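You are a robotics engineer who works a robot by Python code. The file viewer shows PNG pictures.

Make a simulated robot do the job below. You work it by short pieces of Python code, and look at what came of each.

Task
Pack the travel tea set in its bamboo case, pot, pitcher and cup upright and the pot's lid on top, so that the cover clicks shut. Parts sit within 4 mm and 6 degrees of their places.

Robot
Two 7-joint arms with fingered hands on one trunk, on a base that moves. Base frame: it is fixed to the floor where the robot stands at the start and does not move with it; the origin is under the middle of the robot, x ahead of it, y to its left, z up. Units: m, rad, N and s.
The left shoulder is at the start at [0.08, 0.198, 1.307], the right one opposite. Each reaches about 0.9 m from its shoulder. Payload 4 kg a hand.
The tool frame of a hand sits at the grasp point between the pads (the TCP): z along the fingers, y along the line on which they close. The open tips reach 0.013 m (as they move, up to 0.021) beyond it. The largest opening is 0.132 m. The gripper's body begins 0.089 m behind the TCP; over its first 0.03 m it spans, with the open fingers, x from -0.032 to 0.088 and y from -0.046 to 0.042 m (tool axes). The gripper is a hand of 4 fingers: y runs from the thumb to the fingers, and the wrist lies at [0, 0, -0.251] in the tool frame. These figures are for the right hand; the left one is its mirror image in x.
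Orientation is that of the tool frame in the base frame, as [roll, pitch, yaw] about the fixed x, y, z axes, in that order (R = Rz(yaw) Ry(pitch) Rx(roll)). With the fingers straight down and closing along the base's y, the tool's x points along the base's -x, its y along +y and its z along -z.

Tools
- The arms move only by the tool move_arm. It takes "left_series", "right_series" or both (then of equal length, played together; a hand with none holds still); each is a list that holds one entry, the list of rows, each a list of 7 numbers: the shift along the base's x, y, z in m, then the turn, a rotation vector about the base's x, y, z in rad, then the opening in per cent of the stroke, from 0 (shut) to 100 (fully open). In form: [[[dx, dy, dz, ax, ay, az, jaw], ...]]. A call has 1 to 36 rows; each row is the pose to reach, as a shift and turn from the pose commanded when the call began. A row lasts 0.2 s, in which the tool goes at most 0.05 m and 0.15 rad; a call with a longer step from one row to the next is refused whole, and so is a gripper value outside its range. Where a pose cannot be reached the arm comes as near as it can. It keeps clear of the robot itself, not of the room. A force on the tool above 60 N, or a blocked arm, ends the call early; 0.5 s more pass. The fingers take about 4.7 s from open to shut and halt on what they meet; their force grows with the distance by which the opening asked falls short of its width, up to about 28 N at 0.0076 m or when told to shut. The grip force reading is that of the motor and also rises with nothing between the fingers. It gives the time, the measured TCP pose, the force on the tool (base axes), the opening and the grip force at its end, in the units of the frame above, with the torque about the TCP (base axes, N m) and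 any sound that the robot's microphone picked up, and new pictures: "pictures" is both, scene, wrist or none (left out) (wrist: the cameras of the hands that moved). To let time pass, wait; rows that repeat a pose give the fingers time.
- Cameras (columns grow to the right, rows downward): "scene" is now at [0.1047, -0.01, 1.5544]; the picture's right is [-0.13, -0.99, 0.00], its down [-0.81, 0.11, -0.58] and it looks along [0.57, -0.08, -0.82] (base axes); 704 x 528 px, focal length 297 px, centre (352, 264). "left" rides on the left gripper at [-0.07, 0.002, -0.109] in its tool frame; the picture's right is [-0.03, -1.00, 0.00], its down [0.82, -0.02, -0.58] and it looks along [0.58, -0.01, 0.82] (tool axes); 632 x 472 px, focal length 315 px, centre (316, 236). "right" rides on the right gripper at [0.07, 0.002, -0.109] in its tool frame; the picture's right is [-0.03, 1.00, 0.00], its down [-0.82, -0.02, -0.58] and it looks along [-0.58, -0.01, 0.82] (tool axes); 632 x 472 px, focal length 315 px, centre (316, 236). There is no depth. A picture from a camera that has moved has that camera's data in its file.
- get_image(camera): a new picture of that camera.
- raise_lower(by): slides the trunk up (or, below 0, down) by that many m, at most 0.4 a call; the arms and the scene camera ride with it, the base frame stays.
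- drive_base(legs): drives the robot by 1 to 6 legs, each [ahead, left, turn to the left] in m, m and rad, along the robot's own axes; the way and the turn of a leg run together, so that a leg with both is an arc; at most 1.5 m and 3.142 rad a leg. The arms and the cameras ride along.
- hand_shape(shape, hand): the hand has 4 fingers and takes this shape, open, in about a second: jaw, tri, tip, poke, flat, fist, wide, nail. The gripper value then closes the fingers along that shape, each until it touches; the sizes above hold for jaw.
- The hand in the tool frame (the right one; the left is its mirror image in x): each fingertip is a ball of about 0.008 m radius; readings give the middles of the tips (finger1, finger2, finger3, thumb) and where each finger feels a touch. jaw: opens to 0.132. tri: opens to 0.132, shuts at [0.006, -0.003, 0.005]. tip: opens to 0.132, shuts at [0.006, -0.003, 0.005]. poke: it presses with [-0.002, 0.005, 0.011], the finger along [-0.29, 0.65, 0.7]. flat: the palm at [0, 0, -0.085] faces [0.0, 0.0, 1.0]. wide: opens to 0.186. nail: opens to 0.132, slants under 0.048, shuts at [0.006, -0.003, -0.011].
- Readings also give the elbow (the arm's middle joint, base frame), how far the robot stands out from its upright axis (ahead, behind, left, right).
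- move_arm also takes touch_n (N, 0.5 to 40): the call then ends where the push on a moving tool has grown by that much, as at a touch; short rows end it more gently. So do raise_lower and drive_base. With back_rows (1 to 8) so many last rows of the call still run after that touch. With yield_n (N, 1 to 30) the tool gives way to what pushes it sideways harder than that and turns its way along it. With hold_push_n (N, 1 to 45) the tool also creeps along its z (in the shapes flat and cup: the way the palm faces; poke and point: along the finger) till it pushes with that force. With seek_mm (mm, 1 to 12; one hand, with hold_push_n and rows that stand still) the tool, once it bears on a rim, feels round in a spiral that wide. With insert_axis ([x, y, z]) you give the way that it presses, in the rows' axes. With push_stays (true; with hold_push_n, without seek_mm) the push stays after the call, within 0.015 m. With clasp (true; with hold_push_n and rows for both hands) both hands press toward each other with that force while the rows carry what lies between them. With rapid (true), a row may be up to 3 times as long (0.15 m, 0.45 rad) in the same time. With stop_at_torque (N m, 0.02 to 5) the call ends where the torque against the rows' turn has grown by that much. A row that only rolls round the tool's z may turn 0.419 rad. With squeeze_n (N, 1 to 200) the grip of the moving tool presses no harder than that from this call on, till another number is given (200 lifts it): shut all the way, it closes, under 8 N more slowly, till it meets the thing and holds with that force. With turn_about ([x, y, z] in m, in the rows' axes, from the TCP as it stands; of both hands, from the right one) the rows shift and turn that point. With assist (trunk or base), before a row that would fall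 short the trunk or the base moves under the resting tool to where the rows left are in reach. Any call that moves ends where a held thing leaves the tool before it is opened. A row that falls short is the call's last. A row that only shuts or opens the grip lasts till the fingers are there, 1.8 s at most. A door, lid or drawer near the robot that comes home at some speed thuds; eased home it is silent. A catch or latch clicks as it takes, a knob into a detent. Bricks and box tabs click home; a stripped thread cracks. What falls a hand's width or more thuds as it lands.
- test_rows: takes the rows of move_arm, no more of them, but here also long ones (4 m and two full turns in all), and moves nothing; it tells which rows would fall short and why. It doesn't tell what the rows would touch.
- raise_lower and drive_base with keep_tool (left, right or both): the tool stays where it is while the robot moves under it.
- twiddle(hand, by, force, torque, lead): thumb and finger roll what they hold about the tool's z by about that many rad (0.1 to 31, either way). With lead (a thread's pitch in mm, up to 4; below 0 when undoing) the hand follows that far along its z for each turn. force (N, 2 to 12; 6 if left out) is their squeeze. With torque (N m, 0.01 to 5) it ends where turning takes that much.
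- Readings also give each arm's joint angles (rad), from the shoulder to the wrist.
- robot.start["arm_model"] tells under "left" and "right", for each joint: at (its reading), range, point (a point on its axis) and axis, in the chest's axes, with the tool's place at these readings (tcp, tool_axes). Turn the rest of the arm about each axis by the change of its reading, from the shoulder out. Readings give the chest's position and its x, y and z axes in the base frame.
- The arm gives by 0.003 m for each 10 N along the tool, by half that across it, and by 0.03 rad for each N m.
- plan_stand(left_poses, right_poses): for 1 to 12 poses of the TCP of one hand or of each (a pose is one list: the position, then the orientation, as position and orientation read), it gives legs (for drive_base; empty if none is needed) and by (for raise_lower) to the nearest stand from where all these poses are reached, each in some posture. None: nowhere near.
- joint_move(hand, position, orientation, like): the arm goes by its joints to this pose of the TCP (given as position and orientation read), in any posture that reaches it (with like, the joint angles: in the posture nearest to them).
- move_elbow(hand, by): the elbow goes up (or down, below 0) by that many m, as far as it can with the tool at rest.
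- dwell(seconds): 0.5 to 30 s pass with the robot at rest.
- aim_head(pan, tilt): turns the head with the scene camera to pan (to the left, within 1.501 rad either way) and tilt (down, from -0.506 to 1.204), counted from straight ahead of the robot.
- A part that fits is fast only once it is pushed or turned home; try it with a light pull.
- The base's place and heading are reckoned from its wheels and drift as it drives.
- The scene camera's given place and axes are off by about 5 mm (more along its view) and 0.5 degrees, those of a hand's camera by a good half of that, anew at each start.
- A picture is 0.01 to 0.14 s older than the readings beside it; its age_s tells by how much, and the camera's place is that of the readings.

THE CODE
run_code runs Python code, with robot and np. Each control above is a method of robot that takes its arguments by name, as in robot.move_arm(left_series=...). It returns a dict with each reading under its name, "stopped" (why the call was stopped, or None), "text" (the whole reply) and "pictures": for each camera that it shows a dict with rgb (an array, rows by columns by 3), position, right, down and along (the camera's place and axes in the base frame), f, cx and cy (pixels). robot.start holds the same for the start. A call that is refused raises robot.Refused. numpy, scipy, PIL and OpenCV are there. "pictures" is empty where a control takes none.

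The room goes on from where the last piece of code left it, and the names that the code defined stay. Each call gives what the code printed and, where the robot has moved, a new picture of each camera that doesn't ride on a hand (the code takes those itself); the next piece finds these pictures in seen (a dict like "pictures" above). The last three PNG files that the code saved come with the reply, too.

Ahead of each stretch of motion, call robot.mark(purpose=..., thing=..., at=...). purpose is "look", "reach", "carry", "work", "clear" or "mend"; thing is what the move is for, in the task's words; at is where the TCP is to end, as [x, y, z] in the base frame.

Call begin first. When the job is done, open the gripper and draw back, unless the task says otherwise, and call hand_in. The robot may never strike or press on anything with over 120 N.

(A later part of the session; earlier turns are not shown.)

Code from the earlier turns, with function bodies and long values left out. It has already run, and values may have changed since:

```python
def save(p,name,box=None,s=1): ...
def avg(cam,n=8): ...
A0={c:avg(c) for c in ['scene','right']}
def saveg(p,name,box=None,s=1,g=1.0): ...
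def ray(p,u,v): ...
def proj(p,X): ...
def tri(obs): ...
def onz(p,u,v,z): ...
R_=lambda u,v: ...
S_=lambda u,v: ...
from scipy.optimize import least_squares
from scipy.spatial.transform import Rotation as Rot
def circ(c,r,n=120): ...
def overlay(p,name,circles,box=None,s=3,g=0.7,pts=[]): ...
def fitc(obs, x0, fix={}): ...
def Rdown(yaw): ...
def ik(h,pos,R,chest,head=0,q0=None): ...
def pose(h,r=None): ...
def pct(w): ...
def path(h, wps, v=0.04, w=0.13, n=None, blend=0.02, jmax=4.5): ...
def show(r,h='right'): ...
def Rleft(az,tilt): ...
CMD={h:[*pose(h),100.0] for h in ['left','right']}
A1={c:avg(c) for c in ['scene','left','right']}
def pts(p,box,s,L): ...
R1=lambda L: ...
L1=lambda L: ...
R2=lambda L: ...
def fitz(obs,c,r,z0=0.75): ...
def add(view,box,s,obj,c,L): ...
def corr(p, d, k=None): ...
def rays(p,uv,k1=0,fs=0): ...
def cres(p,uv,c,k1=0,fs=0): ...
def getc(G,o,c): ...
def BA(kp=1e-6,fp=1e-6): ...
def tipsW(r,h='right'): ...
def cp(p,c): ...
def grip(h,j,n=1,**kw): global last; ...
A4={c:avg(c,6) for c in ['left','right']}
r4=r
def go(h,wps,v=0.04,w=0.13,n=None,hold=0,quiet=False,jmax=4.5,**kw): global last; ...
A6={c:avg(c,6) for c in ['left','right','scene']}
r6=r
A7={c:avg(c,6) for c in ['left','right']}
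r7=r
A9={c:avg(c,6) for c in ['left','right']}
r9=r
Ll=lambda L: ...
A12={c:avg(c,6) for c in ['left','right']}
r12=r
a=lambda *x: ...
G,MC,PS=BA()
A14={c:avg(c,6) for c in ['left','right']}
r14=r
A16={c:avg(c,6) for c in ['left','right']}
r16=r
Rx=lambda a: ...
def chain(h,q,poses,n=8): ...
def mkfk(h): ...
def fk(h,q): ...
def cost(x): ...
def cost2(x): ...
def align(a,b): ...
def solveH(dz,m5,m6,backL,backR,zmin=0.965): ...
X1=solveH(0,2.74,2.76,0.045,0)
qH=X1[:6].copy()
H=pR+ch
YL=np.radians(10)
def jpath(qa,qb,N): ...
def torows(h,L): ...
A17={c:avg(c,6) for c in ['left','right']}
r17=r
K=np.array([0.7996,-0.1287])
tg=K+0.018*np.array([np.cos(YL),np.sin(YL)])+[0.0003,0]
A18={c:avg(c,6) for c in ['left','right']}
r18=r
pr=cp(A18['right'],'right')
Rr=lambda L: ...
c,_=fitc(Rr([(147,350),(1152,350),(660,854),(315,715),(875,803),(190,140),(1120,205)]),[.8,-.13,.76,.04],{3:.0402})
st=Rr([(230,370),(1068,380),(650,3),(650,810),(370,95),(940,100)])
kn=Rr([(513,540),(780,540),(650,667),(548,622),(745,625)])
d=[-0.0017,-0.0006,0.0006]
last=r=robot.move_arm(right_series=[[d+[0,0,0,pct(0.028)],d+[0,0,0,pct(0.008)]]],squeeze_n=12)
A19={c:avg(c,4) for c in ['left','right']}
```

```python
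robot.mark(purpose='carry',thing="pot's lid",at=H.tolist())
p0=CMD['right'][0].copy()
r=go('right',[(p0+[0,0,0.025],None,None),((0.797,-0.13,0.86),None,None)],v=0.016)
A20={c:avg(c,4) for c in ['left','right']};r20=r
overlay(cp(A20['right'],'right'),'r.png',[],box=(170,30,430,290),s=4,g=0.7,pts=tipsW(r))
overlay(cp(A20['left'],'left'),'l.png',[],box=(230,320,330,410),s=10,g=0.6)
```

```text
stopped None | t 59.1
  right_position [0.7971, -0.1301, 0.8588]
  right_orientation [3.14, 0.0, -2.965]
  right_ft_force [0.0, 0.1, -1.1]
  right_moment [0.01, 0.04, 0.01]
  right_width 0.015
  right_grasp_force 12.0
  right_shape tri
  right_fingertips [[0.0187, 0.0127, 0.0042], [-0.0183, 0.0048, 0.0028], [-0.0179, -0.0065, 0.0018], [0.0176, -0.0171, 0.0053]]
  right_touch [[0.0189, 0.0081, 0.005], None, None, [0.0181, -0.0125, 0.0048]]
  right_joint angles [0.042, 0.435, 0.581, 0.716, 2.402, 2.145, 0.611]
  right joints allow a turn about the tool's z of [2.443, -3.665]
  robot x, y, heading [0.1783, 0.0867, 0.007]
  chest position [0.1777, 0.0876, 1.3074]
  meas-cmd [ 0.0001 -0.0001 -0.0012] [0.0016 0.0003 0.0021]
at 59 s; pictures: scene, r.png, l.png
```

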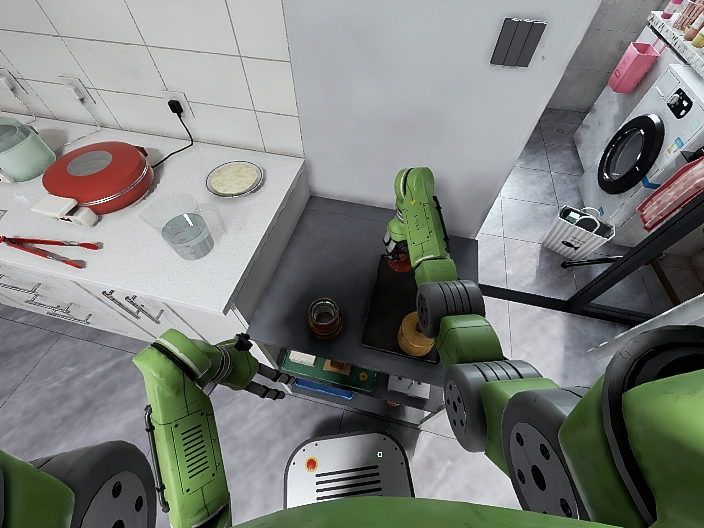

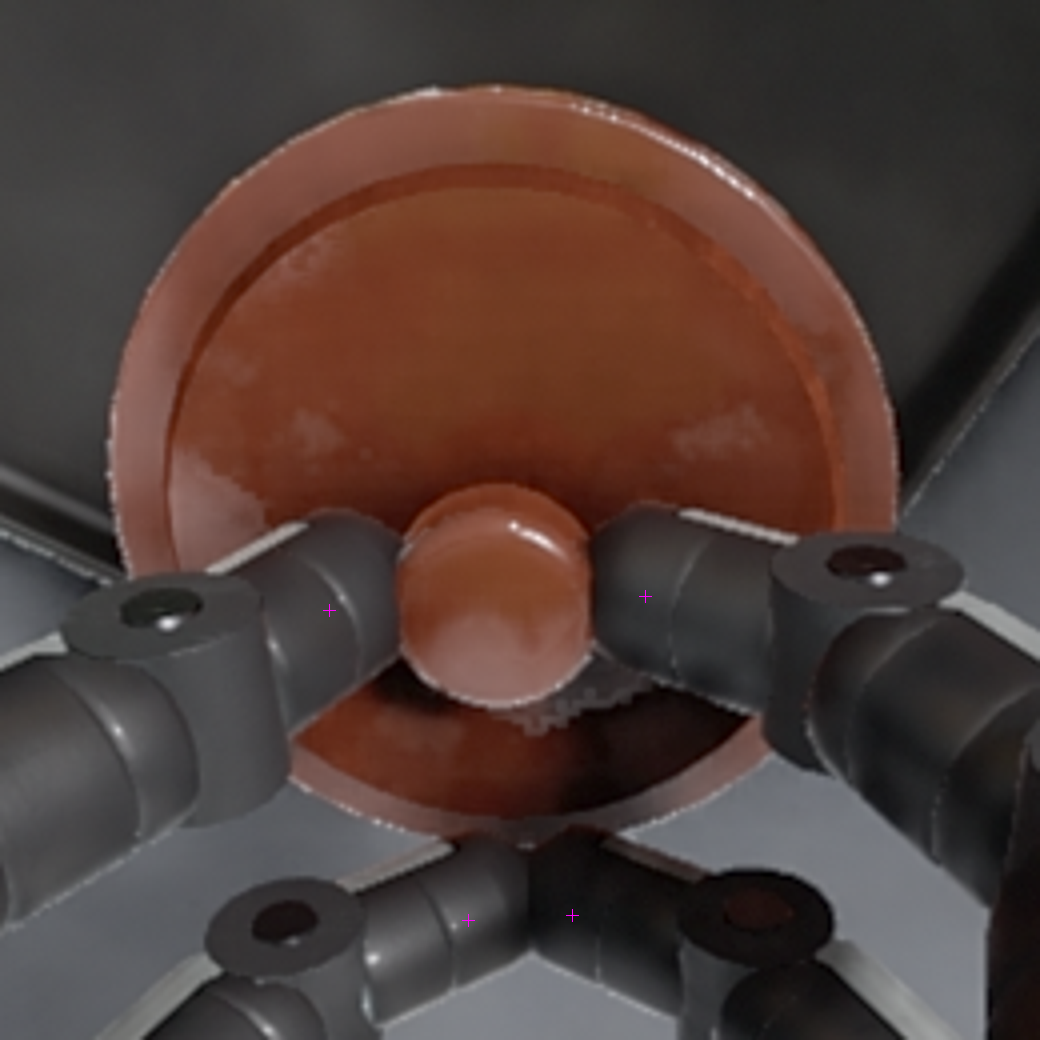

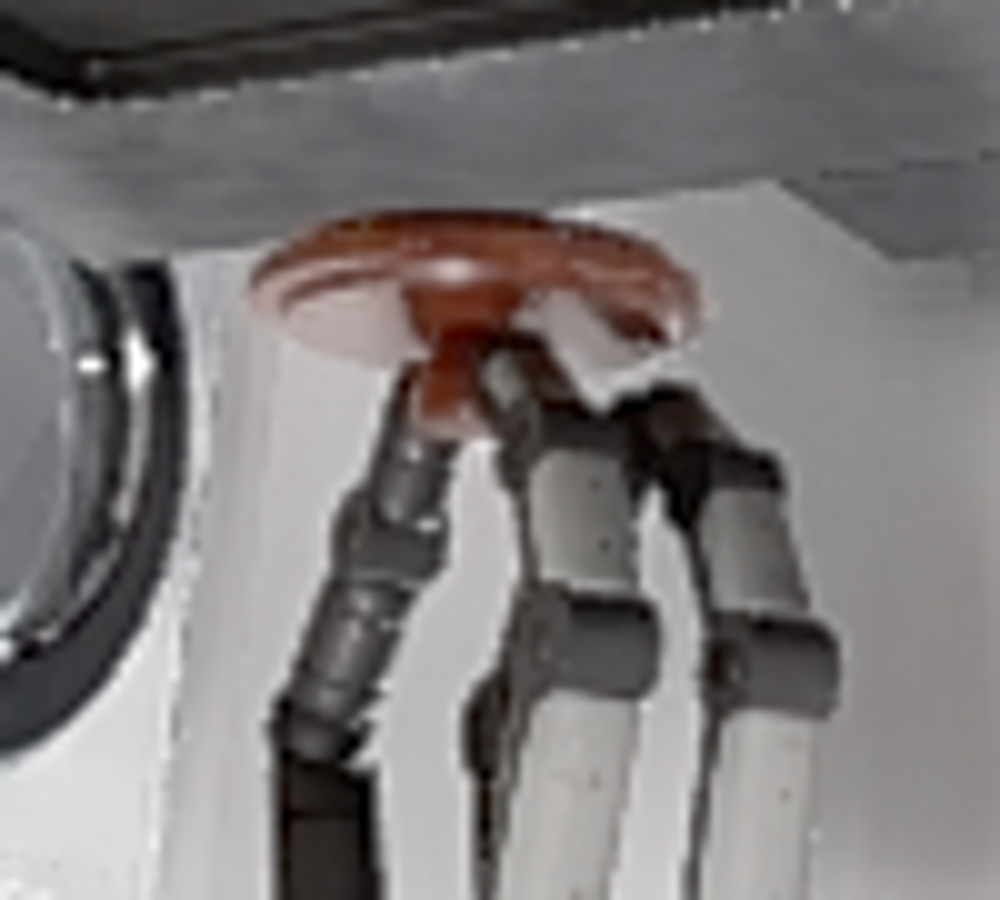

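```python
import cv2
def shift(a,b,box):
    f=lambda p:cv2.GaussianBlur(np.asarray(p['rgb'],np.float32)[box[1]:box[3],box[0]:box[2]]@np.array([1,-.5,-.5],np.float32),(0,0),1)
    W=np.eye(2,3,dtype=np.float32);cc,W=cv2.findTransformECC(f(a),f(b),W,cv2.MOTION_TRANSLATION);return W[:,2],cc
print('knob',shift(A19['right'],A20['right'],(262,142,326,214)),'disc',shift(A19['right'],A20['right'],(190,40,400,140)))
ch=np.array(last['chest position'])
RH=fk('right',np.r_[qH,1.5])[1];U,_,Vt=np.linalg.svd(RH);RH=U@Vt;nH=RH[:,2]
HR=H-RH@[0.0185,-0.0022,0]
qb,e=ik('right',HR,RH,ch,q0=np.r_[qH,1.5]);print(qb,e,fk('right',qb)[2][5]+ch)
qa,e=ik('right',CMD['right'][0],CMD['right'][1],ch,q0=last['right_joint angles'])
LH=np.c_[-RH[:,0],RH[:,1],-RH[:,2]];print(LH,np.linalg.det(LH))
def ease(N,k=0.12):
    t=np.linspace(0,1,400);v=np.clip(np.minimum(t,1-t)/k,0.02,1);s=np.cumsum(v);s=(s-s[0])/(s[-1]-s[0])
    return np.interp(np.arange(1,N+1)/N,t,s)
def rollpath(qa,qb,S,dip=0.75):
    T=np.linspace(0,1,300);Q=[qa+(qb-qa)*t-np.eye(7)[5]*dip*np.sin(np.pi*t) for t in T]
    Rs=Rot.from_matrix([fk('right',q)[1] for q in Q]);a=np.r_[0,np.cumsum((Rs[1:]*Rs[:-1].inv()).magnitude())];a/=a[-1]
    out=[]
    for s in S:
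        t=np.interp(s,a,T);p,R,_=fk('right',qa+(qb-qa)*t-np.eye(7)[5]*dip*np.sin(np.pi*t))
        out.append((p+ch-np.array([0.03,0,0])*np.sin(np.pi*t),Rot.from_matrix(R).as_matrix()))
    return out
def lin(a,b,s):
    return (a[0]+(np.array(b[0])-a[0])*s,Rot.from_rotvec(s*Rot.from_matrix(b[1]@a[1].T).as_rotvec()).as_matrix()@a[1],a[2]+(b[2]-a[2])*s)
def steps(rows):
    X=np.array([[0]*7]+rows);R=Rot.from_rotvec(X[:,3:6])
    return np.linalg.norm(np.diff(X[:,:3],axis=0),axis=1).max(),np.linalg.norm(np.diff(X[:,3:6],axis=0),axis=1).max(),(R[1:]*R[:-1].inv()).magnitude().max()
N=32;S=ease(N)
Lr=[(p,R,CMD['right'][2]) for p,R in rollpath(qa,qb,S)]
Ll_=[lin(CMD['left'],(H+0.07*nH,LH,pct(0.098)),s) for s in S]
rr,ll=torows('right',Lr),torows('left',Ll_);print(steps(rr),steps(ll))
for a,b in list(zip(Lr,Ll_))[-9:]: print('lid in left tool',b[1].T@(a[0]+a[1]@[0.0185,-0.002,0.022]-b[0]))
print(robot.test_rows(right_series=[rr+[rr[-1]]*3],left_series=[torows('left',Ll_+[(H+d*nH,LH,j) for d,j in [(0.045,70),(0.0235,70),(0.021,50)]])])['text'])
```

```text
knob (array([ 0.2073, -0.2419], dtype=float32), 0.9777370377346107) disc (array([ 1.076 , -0.7988], dtype=float32), 0.9928424172318476)
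[ 0.0901  0.1266  0.4345  0.9343 -1.5914  2.301   1.4525] 1.3198499093415401e-06 [ 0.6979 -0.1497  0.9594]
[[ 0.7528  0.644   0.1363]
 [ 0.5464 -0.4958 -0.675 ]
 [-0.3672  0.5826 -0.7251]] 0.9999999999999999
(np.float64(0.035853472452267665), np.float64(0.22273906778583075), np.float64(0.1476504139924312)) (np.float64(0.013362586903698152), np.float64(0.06000540477376033), np.float64(0.06000540477376019))
lid in left tool [0.0135 0.2741 0.0374]
lid in left tool [0.001  0.2264 0.0337]
lid in left tool [-0.0073  0.1786  0.0328]
lid in left tool [-0.0114  0.1314  0.0343]
lid in left tool [-0.0115  0.0859  0.0377]
lid in left tool [-0.0083  0.0468  0.0418]
lid in left tool [-0.0042  0.0202  0.0452]
lid in left tool [-0.0011  0.005   0.0473]
lid in left tool [-0.      0.0002  0.048 ]
left hand would fall short: row 17, 18, 19, 20, 21, 22, 23, 24, 25 (row 17: joint 3, 6 at its end (1 is at the shoulder); short by 0.008 m and 0.035 rad; another posture of the arm reaches the last pose; with assist the robot looks for a place from which the rows are in reach)
left fingertips at the last pose, as now bent (base frame): [[0.679, -0.025, 1.209], [0.706, -0.005, 1.196], [0.611, 0.068, 1.11], [0.583, 0.049, 1.123]]
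right fingertips at the last pose, as now bent (base frame): [[0.657, 0.006, 1.158], [0.68, 0.029, 1.139], [0.673, 0.034, 1.132], [0.638, 0.022, 1.141]]
at 59 s; pictures: scene
```

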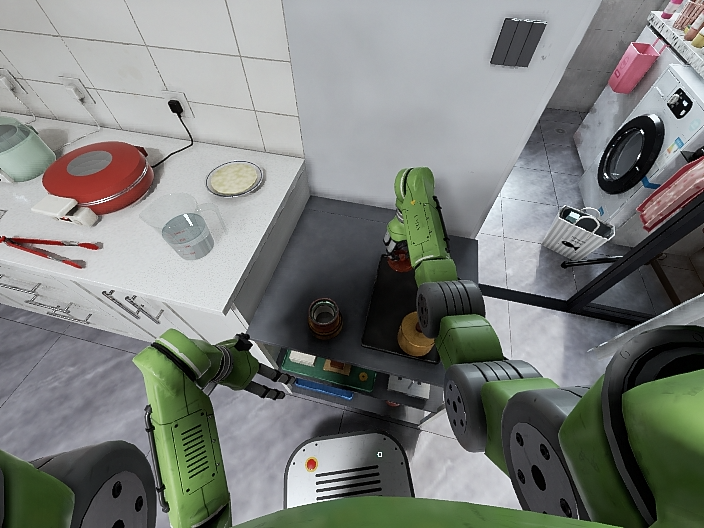

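```python
la,e1=ik('left',CMD['left'][0],CMD['left'][1],ch,q0=last['left_joint angles'])
lb,e2=ik('left',H+0.068*nH,LH,ch,q0=np.r_[X1[18:],1.7]);print(la,e1,lb,e2)
def jl(h,qa,qb,s):
    p,R,_=fk(h,qa+(qb-qa)*s);return p+ch,Rot.from_matrix(R).as_matrix()
SL=np.r_[np.zeros(12),ease(24,0.2)]
Ll_=[(*jl('left',la,lb,s),100+(pct(0.098)-100)*s) if s>0 else tuple(CMD['left']) for s in SL]
Lr=[(p,R,CMD['right'][2]) for p,R in rollpath(qa,qb,ease(33))];Lr+=[Lr[-1]]*3
disc=np.array([[0.0185+r*np.cos(t),-0.002+r*np.sin(t),0.027] for r in (0,.015,.03,.04) for t in np.linspace(0,6.28,24)])
for a,b in list(zip(Lr,Ll_))[-12:]:
    D=(a[0]+disc@a[1].T-b[0])@b[1];y=b[2]/100*.066+.008
    print(round(min(np.linalg.norm(D-[sx*.018,sy*y,0.005],axis=1).min() for sx in(1,-1) for sy in(1,-1))-.01,3),end=' ')
rr,ll=torows('right',Lr),torows('left',Ll_);print(steps(rr),steps(ll))
print([np.round(x[0],3) for x in Ll_[12::3]])
print(robot.test_rows(right_series=[rr],left_series=[ll])['text'])
```

```text
[ 0.1341 -0.7471  0.6123  2.2646  2.4856  2.4534 -0.1842] 2.521801207385824e-07 [-0.1674 -0.1381  1.5439  1.1253  2.7202  2.7869  1.834 ] 1.0816335308901978e-06
0.255 0.2 0.146 0.094 0.04 -0.006 0.0 0.01 0.017 0.025 0.03 0.031 (np.float64(0.03485680144921135), np.float64(0.21840622361885037), np.float64(0.14317625536339998)) (np.float64(0.022734332554367857), np.float64(0.09190826294147209), np.float64(0.09190723344336281))
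[array([0.493, 0.247, 0.909]), array([0.519, 0.235, 0.919]), array([0.564, 0.21 , 0.946]), array([0.601, 0.181, 0.984]), array([0.629, 0.149, 1.031]), array([0.645, 0.116, 1.085]), array([0.648, 0.083, 1.144]), array([0.641, 0.061, 1.188])]
every row is in reach
left fingertips at the last pose, as now bent (base frame): [[0.672, 0.007, 1.243], [0.699, 0.026, 1.23], [0.604, 0.1, 1.144], [0.577, 0.08, 1.157]]
right fingertips at the last pose, as now bent (base frame): [[0.657, 0.006, 1.158], [0.68, 0.029, 1.139], [0.673, 0.034, 1.132], [0.638, 0.022, 1.141]]
at 59 s; pictures: scene
```

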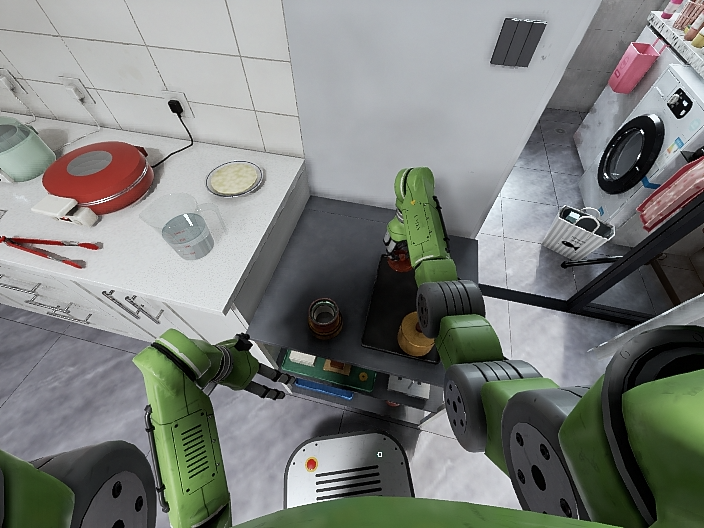

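```python
N=34;S=ease(N);SL=np.r_[np.zeros(5),ease(22,0.2),np.ones(7)]
Ll_=[(*jl('left',la,lb,s),100+(pct(0.098)-100)*s) if s>0 else tuple(CMD['left']) for s in SL]
Lr=[(p-0.016*nH*np.interp(s,[0,.6,.85,.95,1],[0,0,1,.7,0]),R,CMD['right'][2]) for s,(p,R) in zip(S,rollpath(qa,qb,S))]
for a,b in list(zip(Lr,Ll_))[-12:]:
    D=(a[0]+disc@a[1].T-b[0])@b[1];y=b[2]/100*.066+.008
    print(round(min(np.linalg.norm(D-[sx*.018,sy*y,0.005],axis=1).min() for sx in(1,-1) for sy in(1,-1))-.01,3),end=' ')
rr,ll=torows('right',Lr),torows('left',Ll_);print(steps(rr),steps(ll))
print('wrist z min',min((p-0.251*R[:,2])[2] for p,R,j in Lr))
print('left tips near counter',[np.round((b[0]+b[1]@[0,-.074,0.005]),3) for b in Ll_[6:14:2]],[np.round((b[0]+b[1]@[0,.074,0.005]),3) for b in Ll_[6:16:2]])
print(robot.test_rows(right_series=[rr],left_series=[ll])['text'])
print('counter corner',tri([(A0['scene'],200,258),(A1['scene'],222,312)]))
```

```text
0.223 0.175 0.13 0.091 0.058 0.034 0.031 0.035 0.034 0.031 0.031 0.031 (np.float64(0.03390932574871696), np.float64(0.2138179328063617), np.float64(0.1389654490227925)) (np.float64(0.024690364847704115), np.float64(0.10006247157205075), np.float64(0.10006042650830982))
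wrist z min 0.9587559934398883
left tips near counter [array([0.552, 0.296, 0.905]), array([0.57, 0.29, 0.91]), array([0.592, 0.277, 0.921]), array([0.61 , 0.258, 0.938])] [array([0.45 , 0.189, 0.908]), array([0.481, 0.172, 0.924]), array([0.525, 0.149, 0.952]), array([0.566, 0.125, 0.986]), array([0.602, 0.103, 1.025])]
every row is in reach
left fingertips at the last pose, as now bent (base frame): [[0.672, 0.007, 1.243], [0.699, 0.026, 1.23], [0.604, 0.1, 1.144], [0.577, 0.08, 1.157]]
right fingertips at the last pose, as now bent (base frame): [[0.657, 0.006, 1.158], [0.68, 0.029, 1.139], [0.673, 0.034, 1.132], [0.638, 0.022, 1.141]]
counter corner (array([0.6404, 0.3469, 0.8929]), [0.004948280977671478, 0.004948280977671453])
at 59 s; pictures: scene
```

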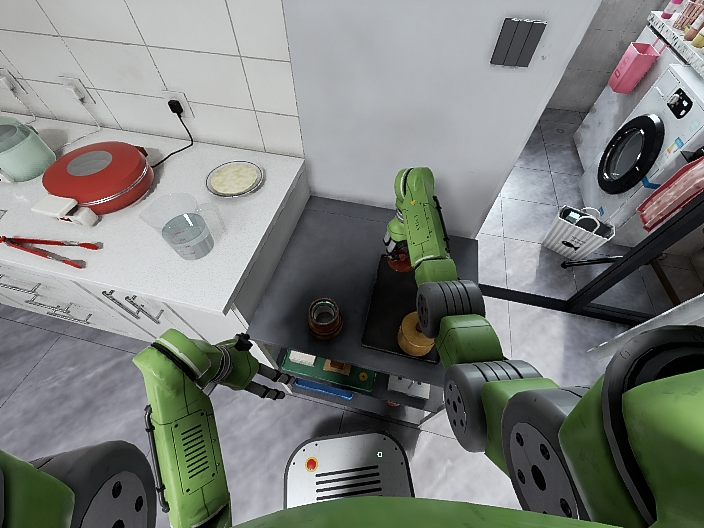

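```python
def both(Lr,Ll,**kw):
    global last
    a={}
    if Lr: a['right_series']=[torows('right',Lr)]
    if Ll: a['left_series']=[torows('left',Ll)]
    last=r=robot.move_arm(**a,**kw)
    for h,L in (('right',Lr),('left',Ll)):
        if L:
            CMD[h]=[np.array(L[-1][0]),L[-1][1],L[-1][2]] if not r['stopped'] else [*pose(h,r),L[-1][2]]
            show(r,h);print('  meas-cmd',pose(h,r)[0]-CMD[h][0],Rot.from_matrix(pose(h,r)[1]@CMD[h][1].T).as_rotvec())
    return r
robot.mark(purpose='carry',thing="pot's lid",at=HR.tolist())
try: r=both(Lr,Ll_)
except robot.Refused as e:
    print('refused',e)
    r=both(Lr[:17],Ll_[:17])
    if not r['stopped']: r=both(Lr[17:],Ll_[17:])
A21={c:avg(c,5) for c in ['left','right','scene']};r21=r
overlay(cp(A21['right'],'right'),'r.png',[],s=2,g=0.7,pts=list(tipsW(r))+list(tipsW(r,'left')))
overlay(cp(A21['left'],'left'),'l.png',[],s=2,g=0.7,pts=list(tipsW(r))+list(tipsW(r,'left')))
```

```text
stopped None | t 66.9
  right_position [0.664, 0.0193, 1.141]
  right_orientation [0.679, -0.376, -2.518]
  right_ft_force [0.1, 0.7, -1.4]
  right_moment [0.02, -0.01, 0.0]
  right_width 0.0151
  right_grasp_force 12.4
  right_shape tri
  right_fingertips [[0.0187, 0.0127, 0.0042], [-0.0183, 0.0048, 0.0028], [-0.0179, -0.0065, 0.0018], [0.0176, -0.0171, 0.0053]]
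  right_touch [[0.0186, 0.0088, 0.0049], None, None, [0.0173, -0.0107, 0.006]]
  right_joint angles [0.096, 0.215, 0.218, 1.094, -1.566, 2.265, 1.496]
  right joints allow a turn about the tool's z of [2.094, -4.538]
  robot x, y, heading [0.1783, 0.0867, 0.007]
  chest position [0.1769, 0.0874, 1.3107]
  meas-cmd [ 0.0004 -0.0005 -0.0007] [-0.0017 -0.0011 -0.0035]
stopped None | t 66.9
  left_position [0.6382, 0.0554, 1.1971]
  left_orientation [2.466, 0.373, 0.629]
  left_ft_force [-0.4, -0.1, 0.7]
  left_moment [-0.04, 0.0, 0.03]
  left_width 0.0975
  left_grasp_force 0.1
  left_shape jaw
  left_fingertips [[-0.018, 0.0565, 0.0064], [0.0182, 0.0565, 0.0058], [0.0181, -0.0572, 0.006], [-0.0179, -0.0571, 0.0068]]
  left_joint angles [-0.175, -0.096, 1.457, 1.208, 2.639, 2.882, 1.773]
  left joints allow a turn about the tool's z of [4.887, -1.222]
  robot x, y, heading [0.1783, 0.0867, 0.007]
  chest position [0.1769, 0.0874, 1.3107]
  meas-cmd [-0.0008 -0.0013  0.0006] [ 0.0027 -0.0017  0.0007]
at 67 s; pictures: scene, r.png, l.png
```

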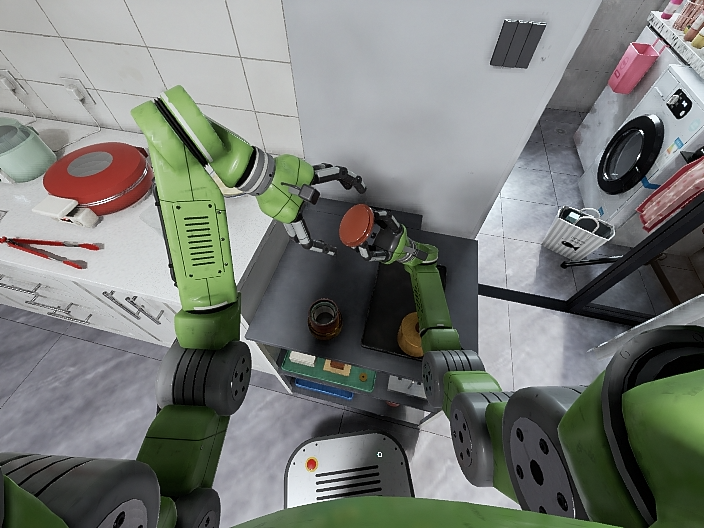

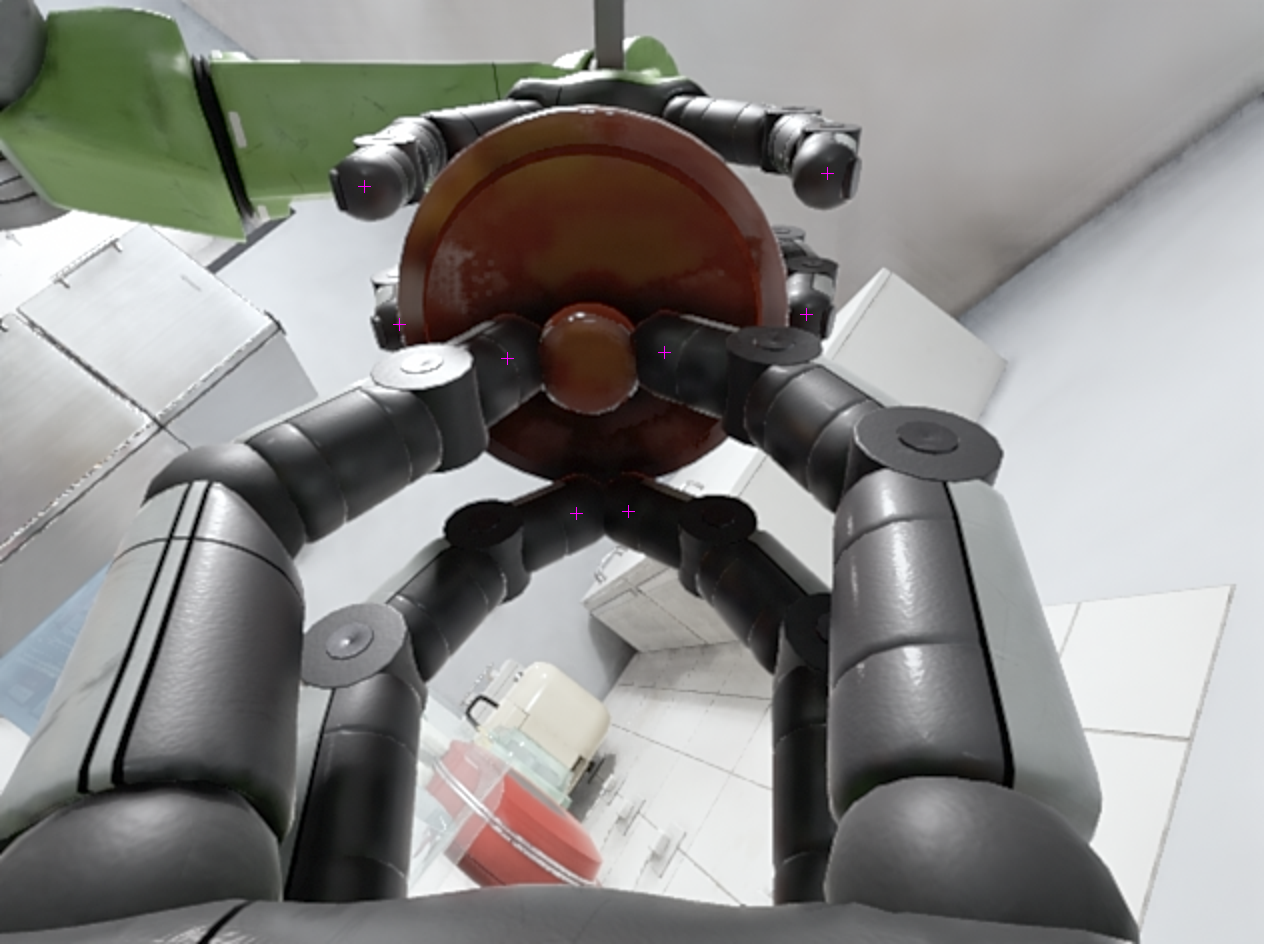

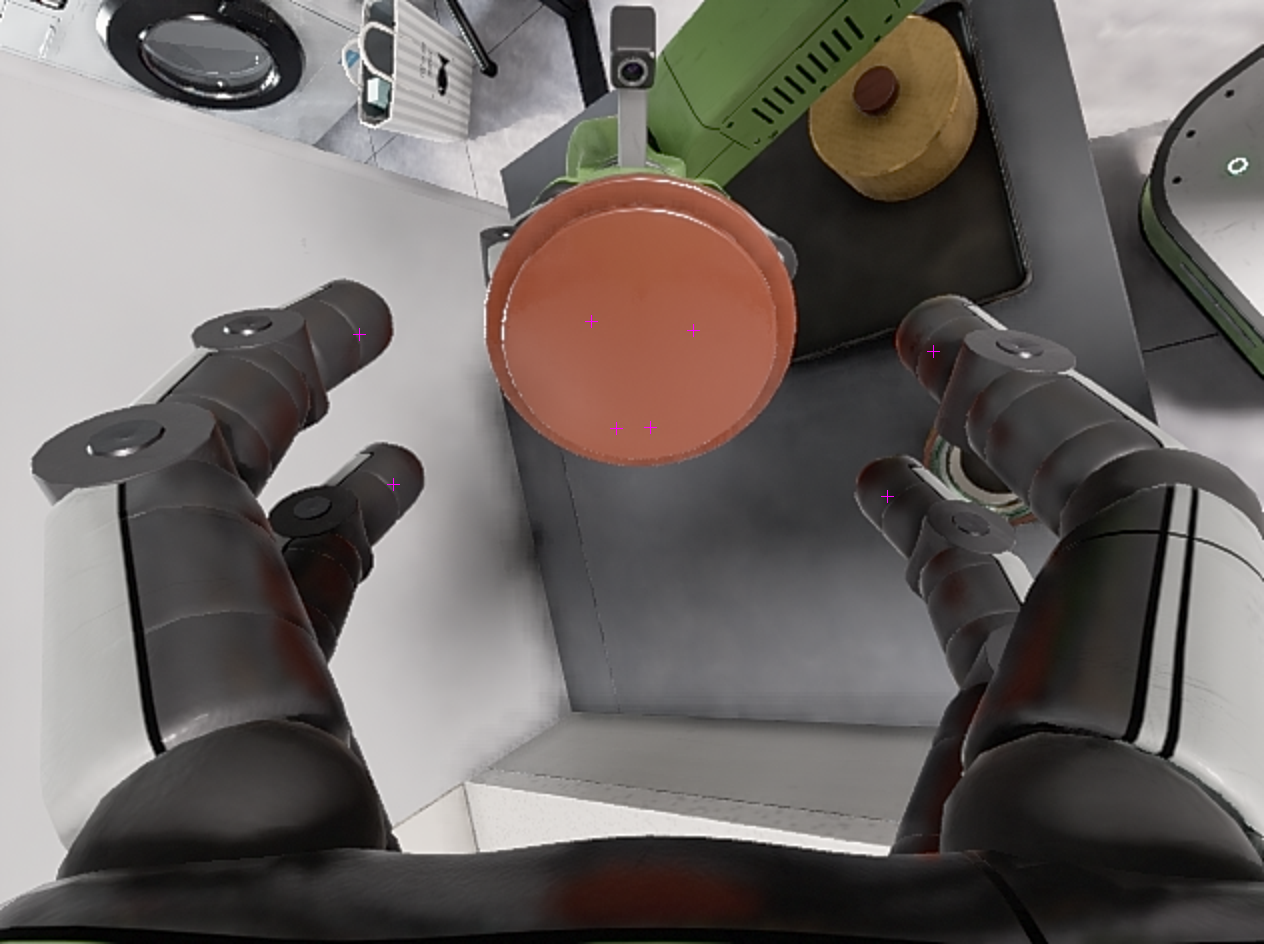

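```python
overlay(cp(A21['right'],'right'),'r.png',[],box=(170,30,430,290),s=4,g=0.5)
overlay(cp(A21['left'],'left'),'l.png',[],box=(230,75,410,245),s=6,g=0.9)
saveg(A21['scene'],'s.png',(280,150,420,280),8,0.8)
```

```text
at 67 s; pictures: r.png, l.png, s.png
```

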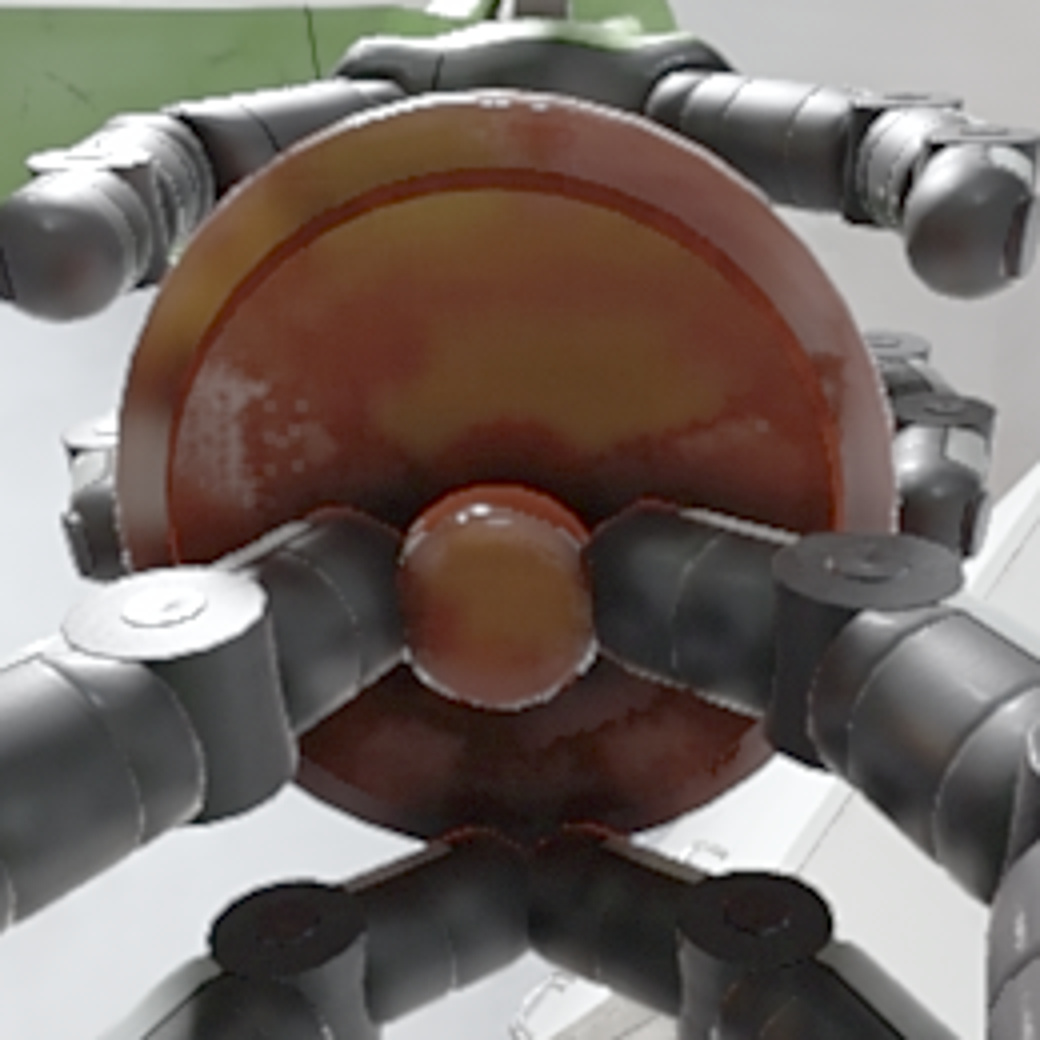

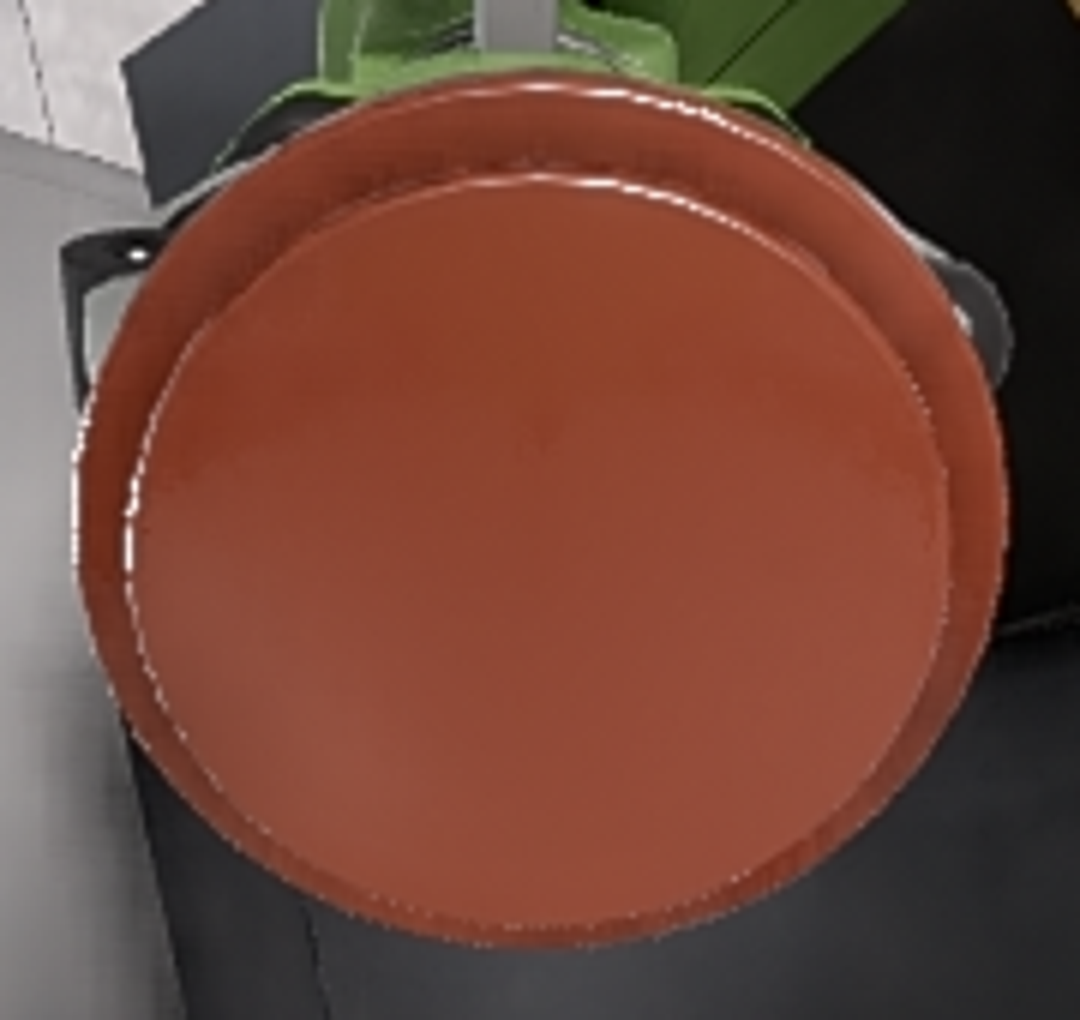

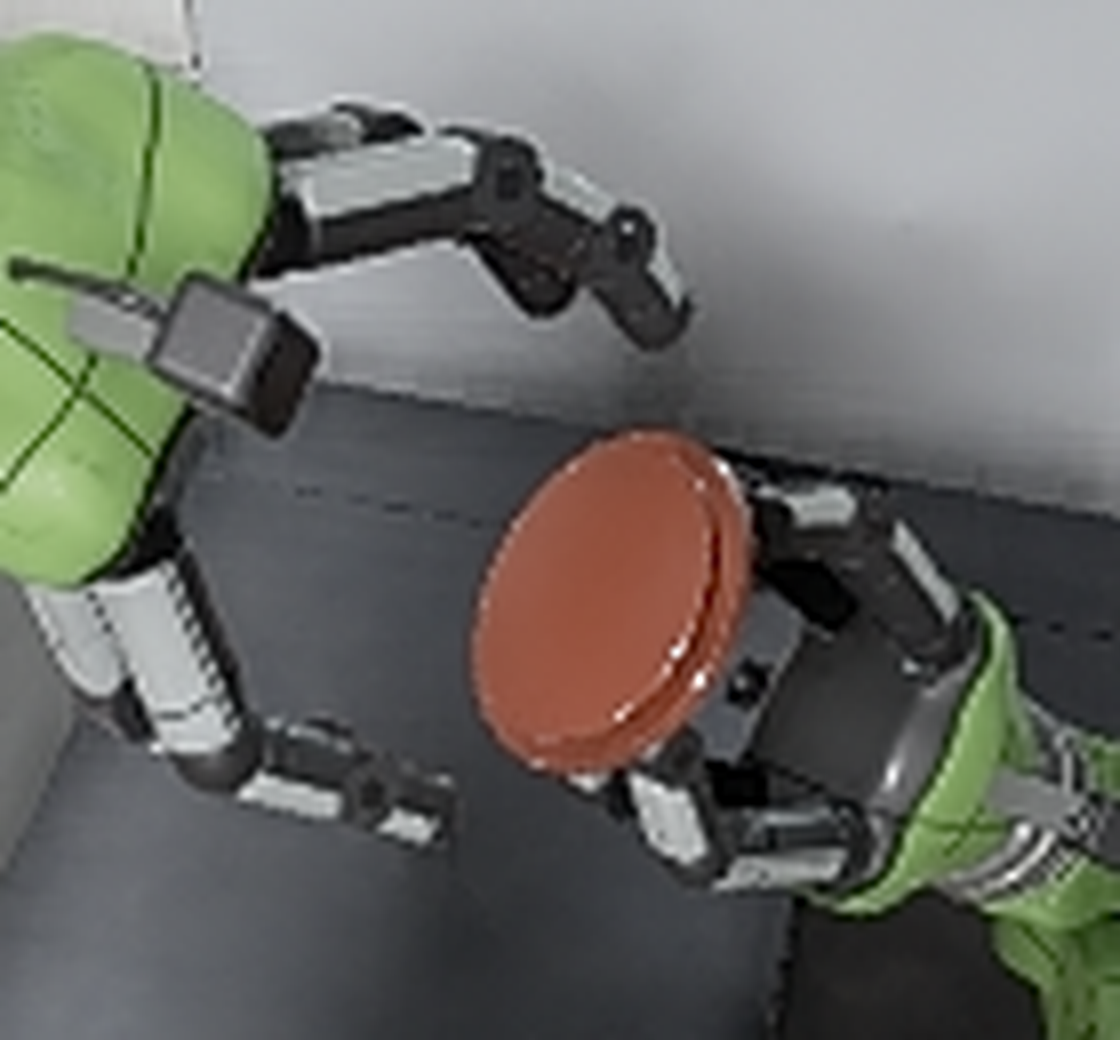

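```python
def inframe(p,o,R):
    q=dict(p);q['position']=R.T@(p['position']-o)
    for k in('right','down','along'):q[k]=R.T@p[k]
    return q
def camtool(h,L):
    qs=[inframe(cp(A[h],h),*pose(h,r)) for A,r in L];q=dict(qs[-1])
    for k in('position','right','down','along'):q[k]=np.mean([x[k] for x in qs],0)
    return q
LL=[(A4,r4),(A6,r6),(A7,r7),(A9,r9),(A12,r12),(A14,r14),(A16,r16),(A17,r17),(A18,r18),(A20,r20),(A21,r21)]
CT={h:camtool(h,LL) for h in('left','right')};print(CT['left']['position'],CT['right']['position'])
def fit3(groups,x0):
    # groups: (cam, uv, r, axial offset); r or offset None = free
    def f(x):
        R=Rot.from_rotvec([x[3],x[4],0]).as_matrix();i=5;res=[]
        for cam,uv,r,t in groups:
            if r is None:r=x[i];i+=1
            if t is None:t=x[i];i+=1
            res.append(cres(inframe(cam,x[:3],R),uv,np.array([0,0,t,r])))
        return np.concatenate(res)
    s=least_squares(f,x0,x_scale=1e-3);return s.x,np.std(s.fun)
U=lambda L,b,s:np.array(L,float)/s+b
f19=U([(104,460),(899,460),(500,87),(230,187),(760,190),(135,310),(860,305),(300,787),(430,838),(640,829),(765,760)],(170,30),4);k19=U([(398,610),(594,605),(498,710),(425,680),(570,678)],(170,30),4)
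f21=U([(115,470),(897,470),(500,89),(230,190),(760,190),(150,310),(848,305),(300,790),(430,838),(640,830),(770,755)],(170,30),4);k21=U([(400,610),(598,605),(500,711),(425,680),(572,678)],(170,30),4)
for f,k in((f19,k19),(f21,k21)): print('right tool',fit3([(CT['right'],f,.0402,0),(CT['right'],k,None,-.0184)],[.018,0,.018,0,0,.0095]))
fl=U([(70,520),(1010,520),(540,69),(545,952),(135,735),(945,740),(350,917),(740,910),(160,250),(920,250),(330,118),(750,118)],(230,75),6)
pl_=U([(124,540),(952,540),(540,175),(545,929),(200,760),(880,760),(215,315),(850,295)],(230,75),6)
xl,e=fit3([(CT['left'],fl,.0402,0),(CT['left'],pl_,None,None)],[0,0,.048,0,0,.035,-.004]);print('left tool',xl,e)
xr,_=fit3([(CT['right'],f21,.0402,0),(CT['right'],k21,None,-.0184)],[.018,0,.018,0,0,.0095])
pR,RR=pose('right',r21);pL_,RL_=pose('left',r21)
print('right est in left tool',RL_.T@(pR+RR@xr[:3]-pL_),RL_.T@RR@Rot.from_rotvec([xr[3],xr[4],0]).as_matrix()[:,2])
print('cmd', CMD['left'][1].T@(CMD['right'][0]+CMD['right'][1]@xr[:3]-CMD['left'][0]))
```

```text
[-0.0695  0.0036 -0.1096] [ 0.0694  0.0078 -0.1047]
right tool (array([ 0.0188, -0.0017,  0.0181,  0.0035,  0.0298,  0.009 ]), np.float64(0.43988940404353916))
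right tool (array([ 0.0182, -0.0016,  0.0195,  0.0036,  0.0074,  0.0094]), np.float64(0.7723410459590797))
left tool [-0.0028  0.0005  0.0426  0.0082 -0.0323  0.0344 -0.0042] 0.3563208645661012
right est in left tool [0.002  0.0002 0.049 ] [-0.0019 -0.005  -1.    ]
cmd [0.0003 0.0006 0.0485]
at 67 s; pictures: none, as the robot has not moved
```

```python
tg=CMD['left'][0]+CMD['left'][1]@[-0.0003,0.0005,0.042]
robot.mark(purpose='reach',thing="pot's lid",at=tg.tolist())
r=go('left',[(tg,None,pct(0.086))],v=0.009,touch_n=4)
A22={c:avg(c,5) for c in ['left','right','scene']};r22=r
overlay(cp(A22['right'],'right'),'r.png',[],box=(130,30,470,290),s=3,g=0.6,pts=list(tipsW(r,'left')))
overlay(cp(A22['left'],'left'),'l.png',[],box=(160,100,490,290),s=4,g=0.8,pts=list(tipsW(r,'left')))
saveg(A22['scene'],'s.png',(300,170,420,280),9,0.8)
```

```text
stopped None | t 69.1
  left_position [0.6445, 0.0282, 1.1676]
  left_orientation [2.466, 0.373, 0.627]
  left_ft_force [-0.2, 0.3, 0.2]
  left_moment [0.0, -0.01, -0.02]
  left_width 0.0877
  left_grasp_force 0.0
  left_shape jaw
  left_fingertips [[-0.0182, 0.0516, 0.0053], [0.018, 0.0521, 0.0055], [0.018, -0.0524, 0.0052], [-0.0183, -0.0512, 0.0053]]
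  left_joint angles [-0.25, -0.04, 1.251, 1.34, 2.723, 2.733, 1.93]
  left joints allow a turn about the tool's z of [4.887, -1.047]
  robot x, y, heading [0.1783, 0.0867, 0.007]
  chest position [0.177, 0.0872, 1.3107]
  meas-cmd [-0.0003  0.0002  0.0012] [ 0.0027 -0.0017 -0.0013]
at 69 s; pictures: scene, r.png, l.png, s.png
```

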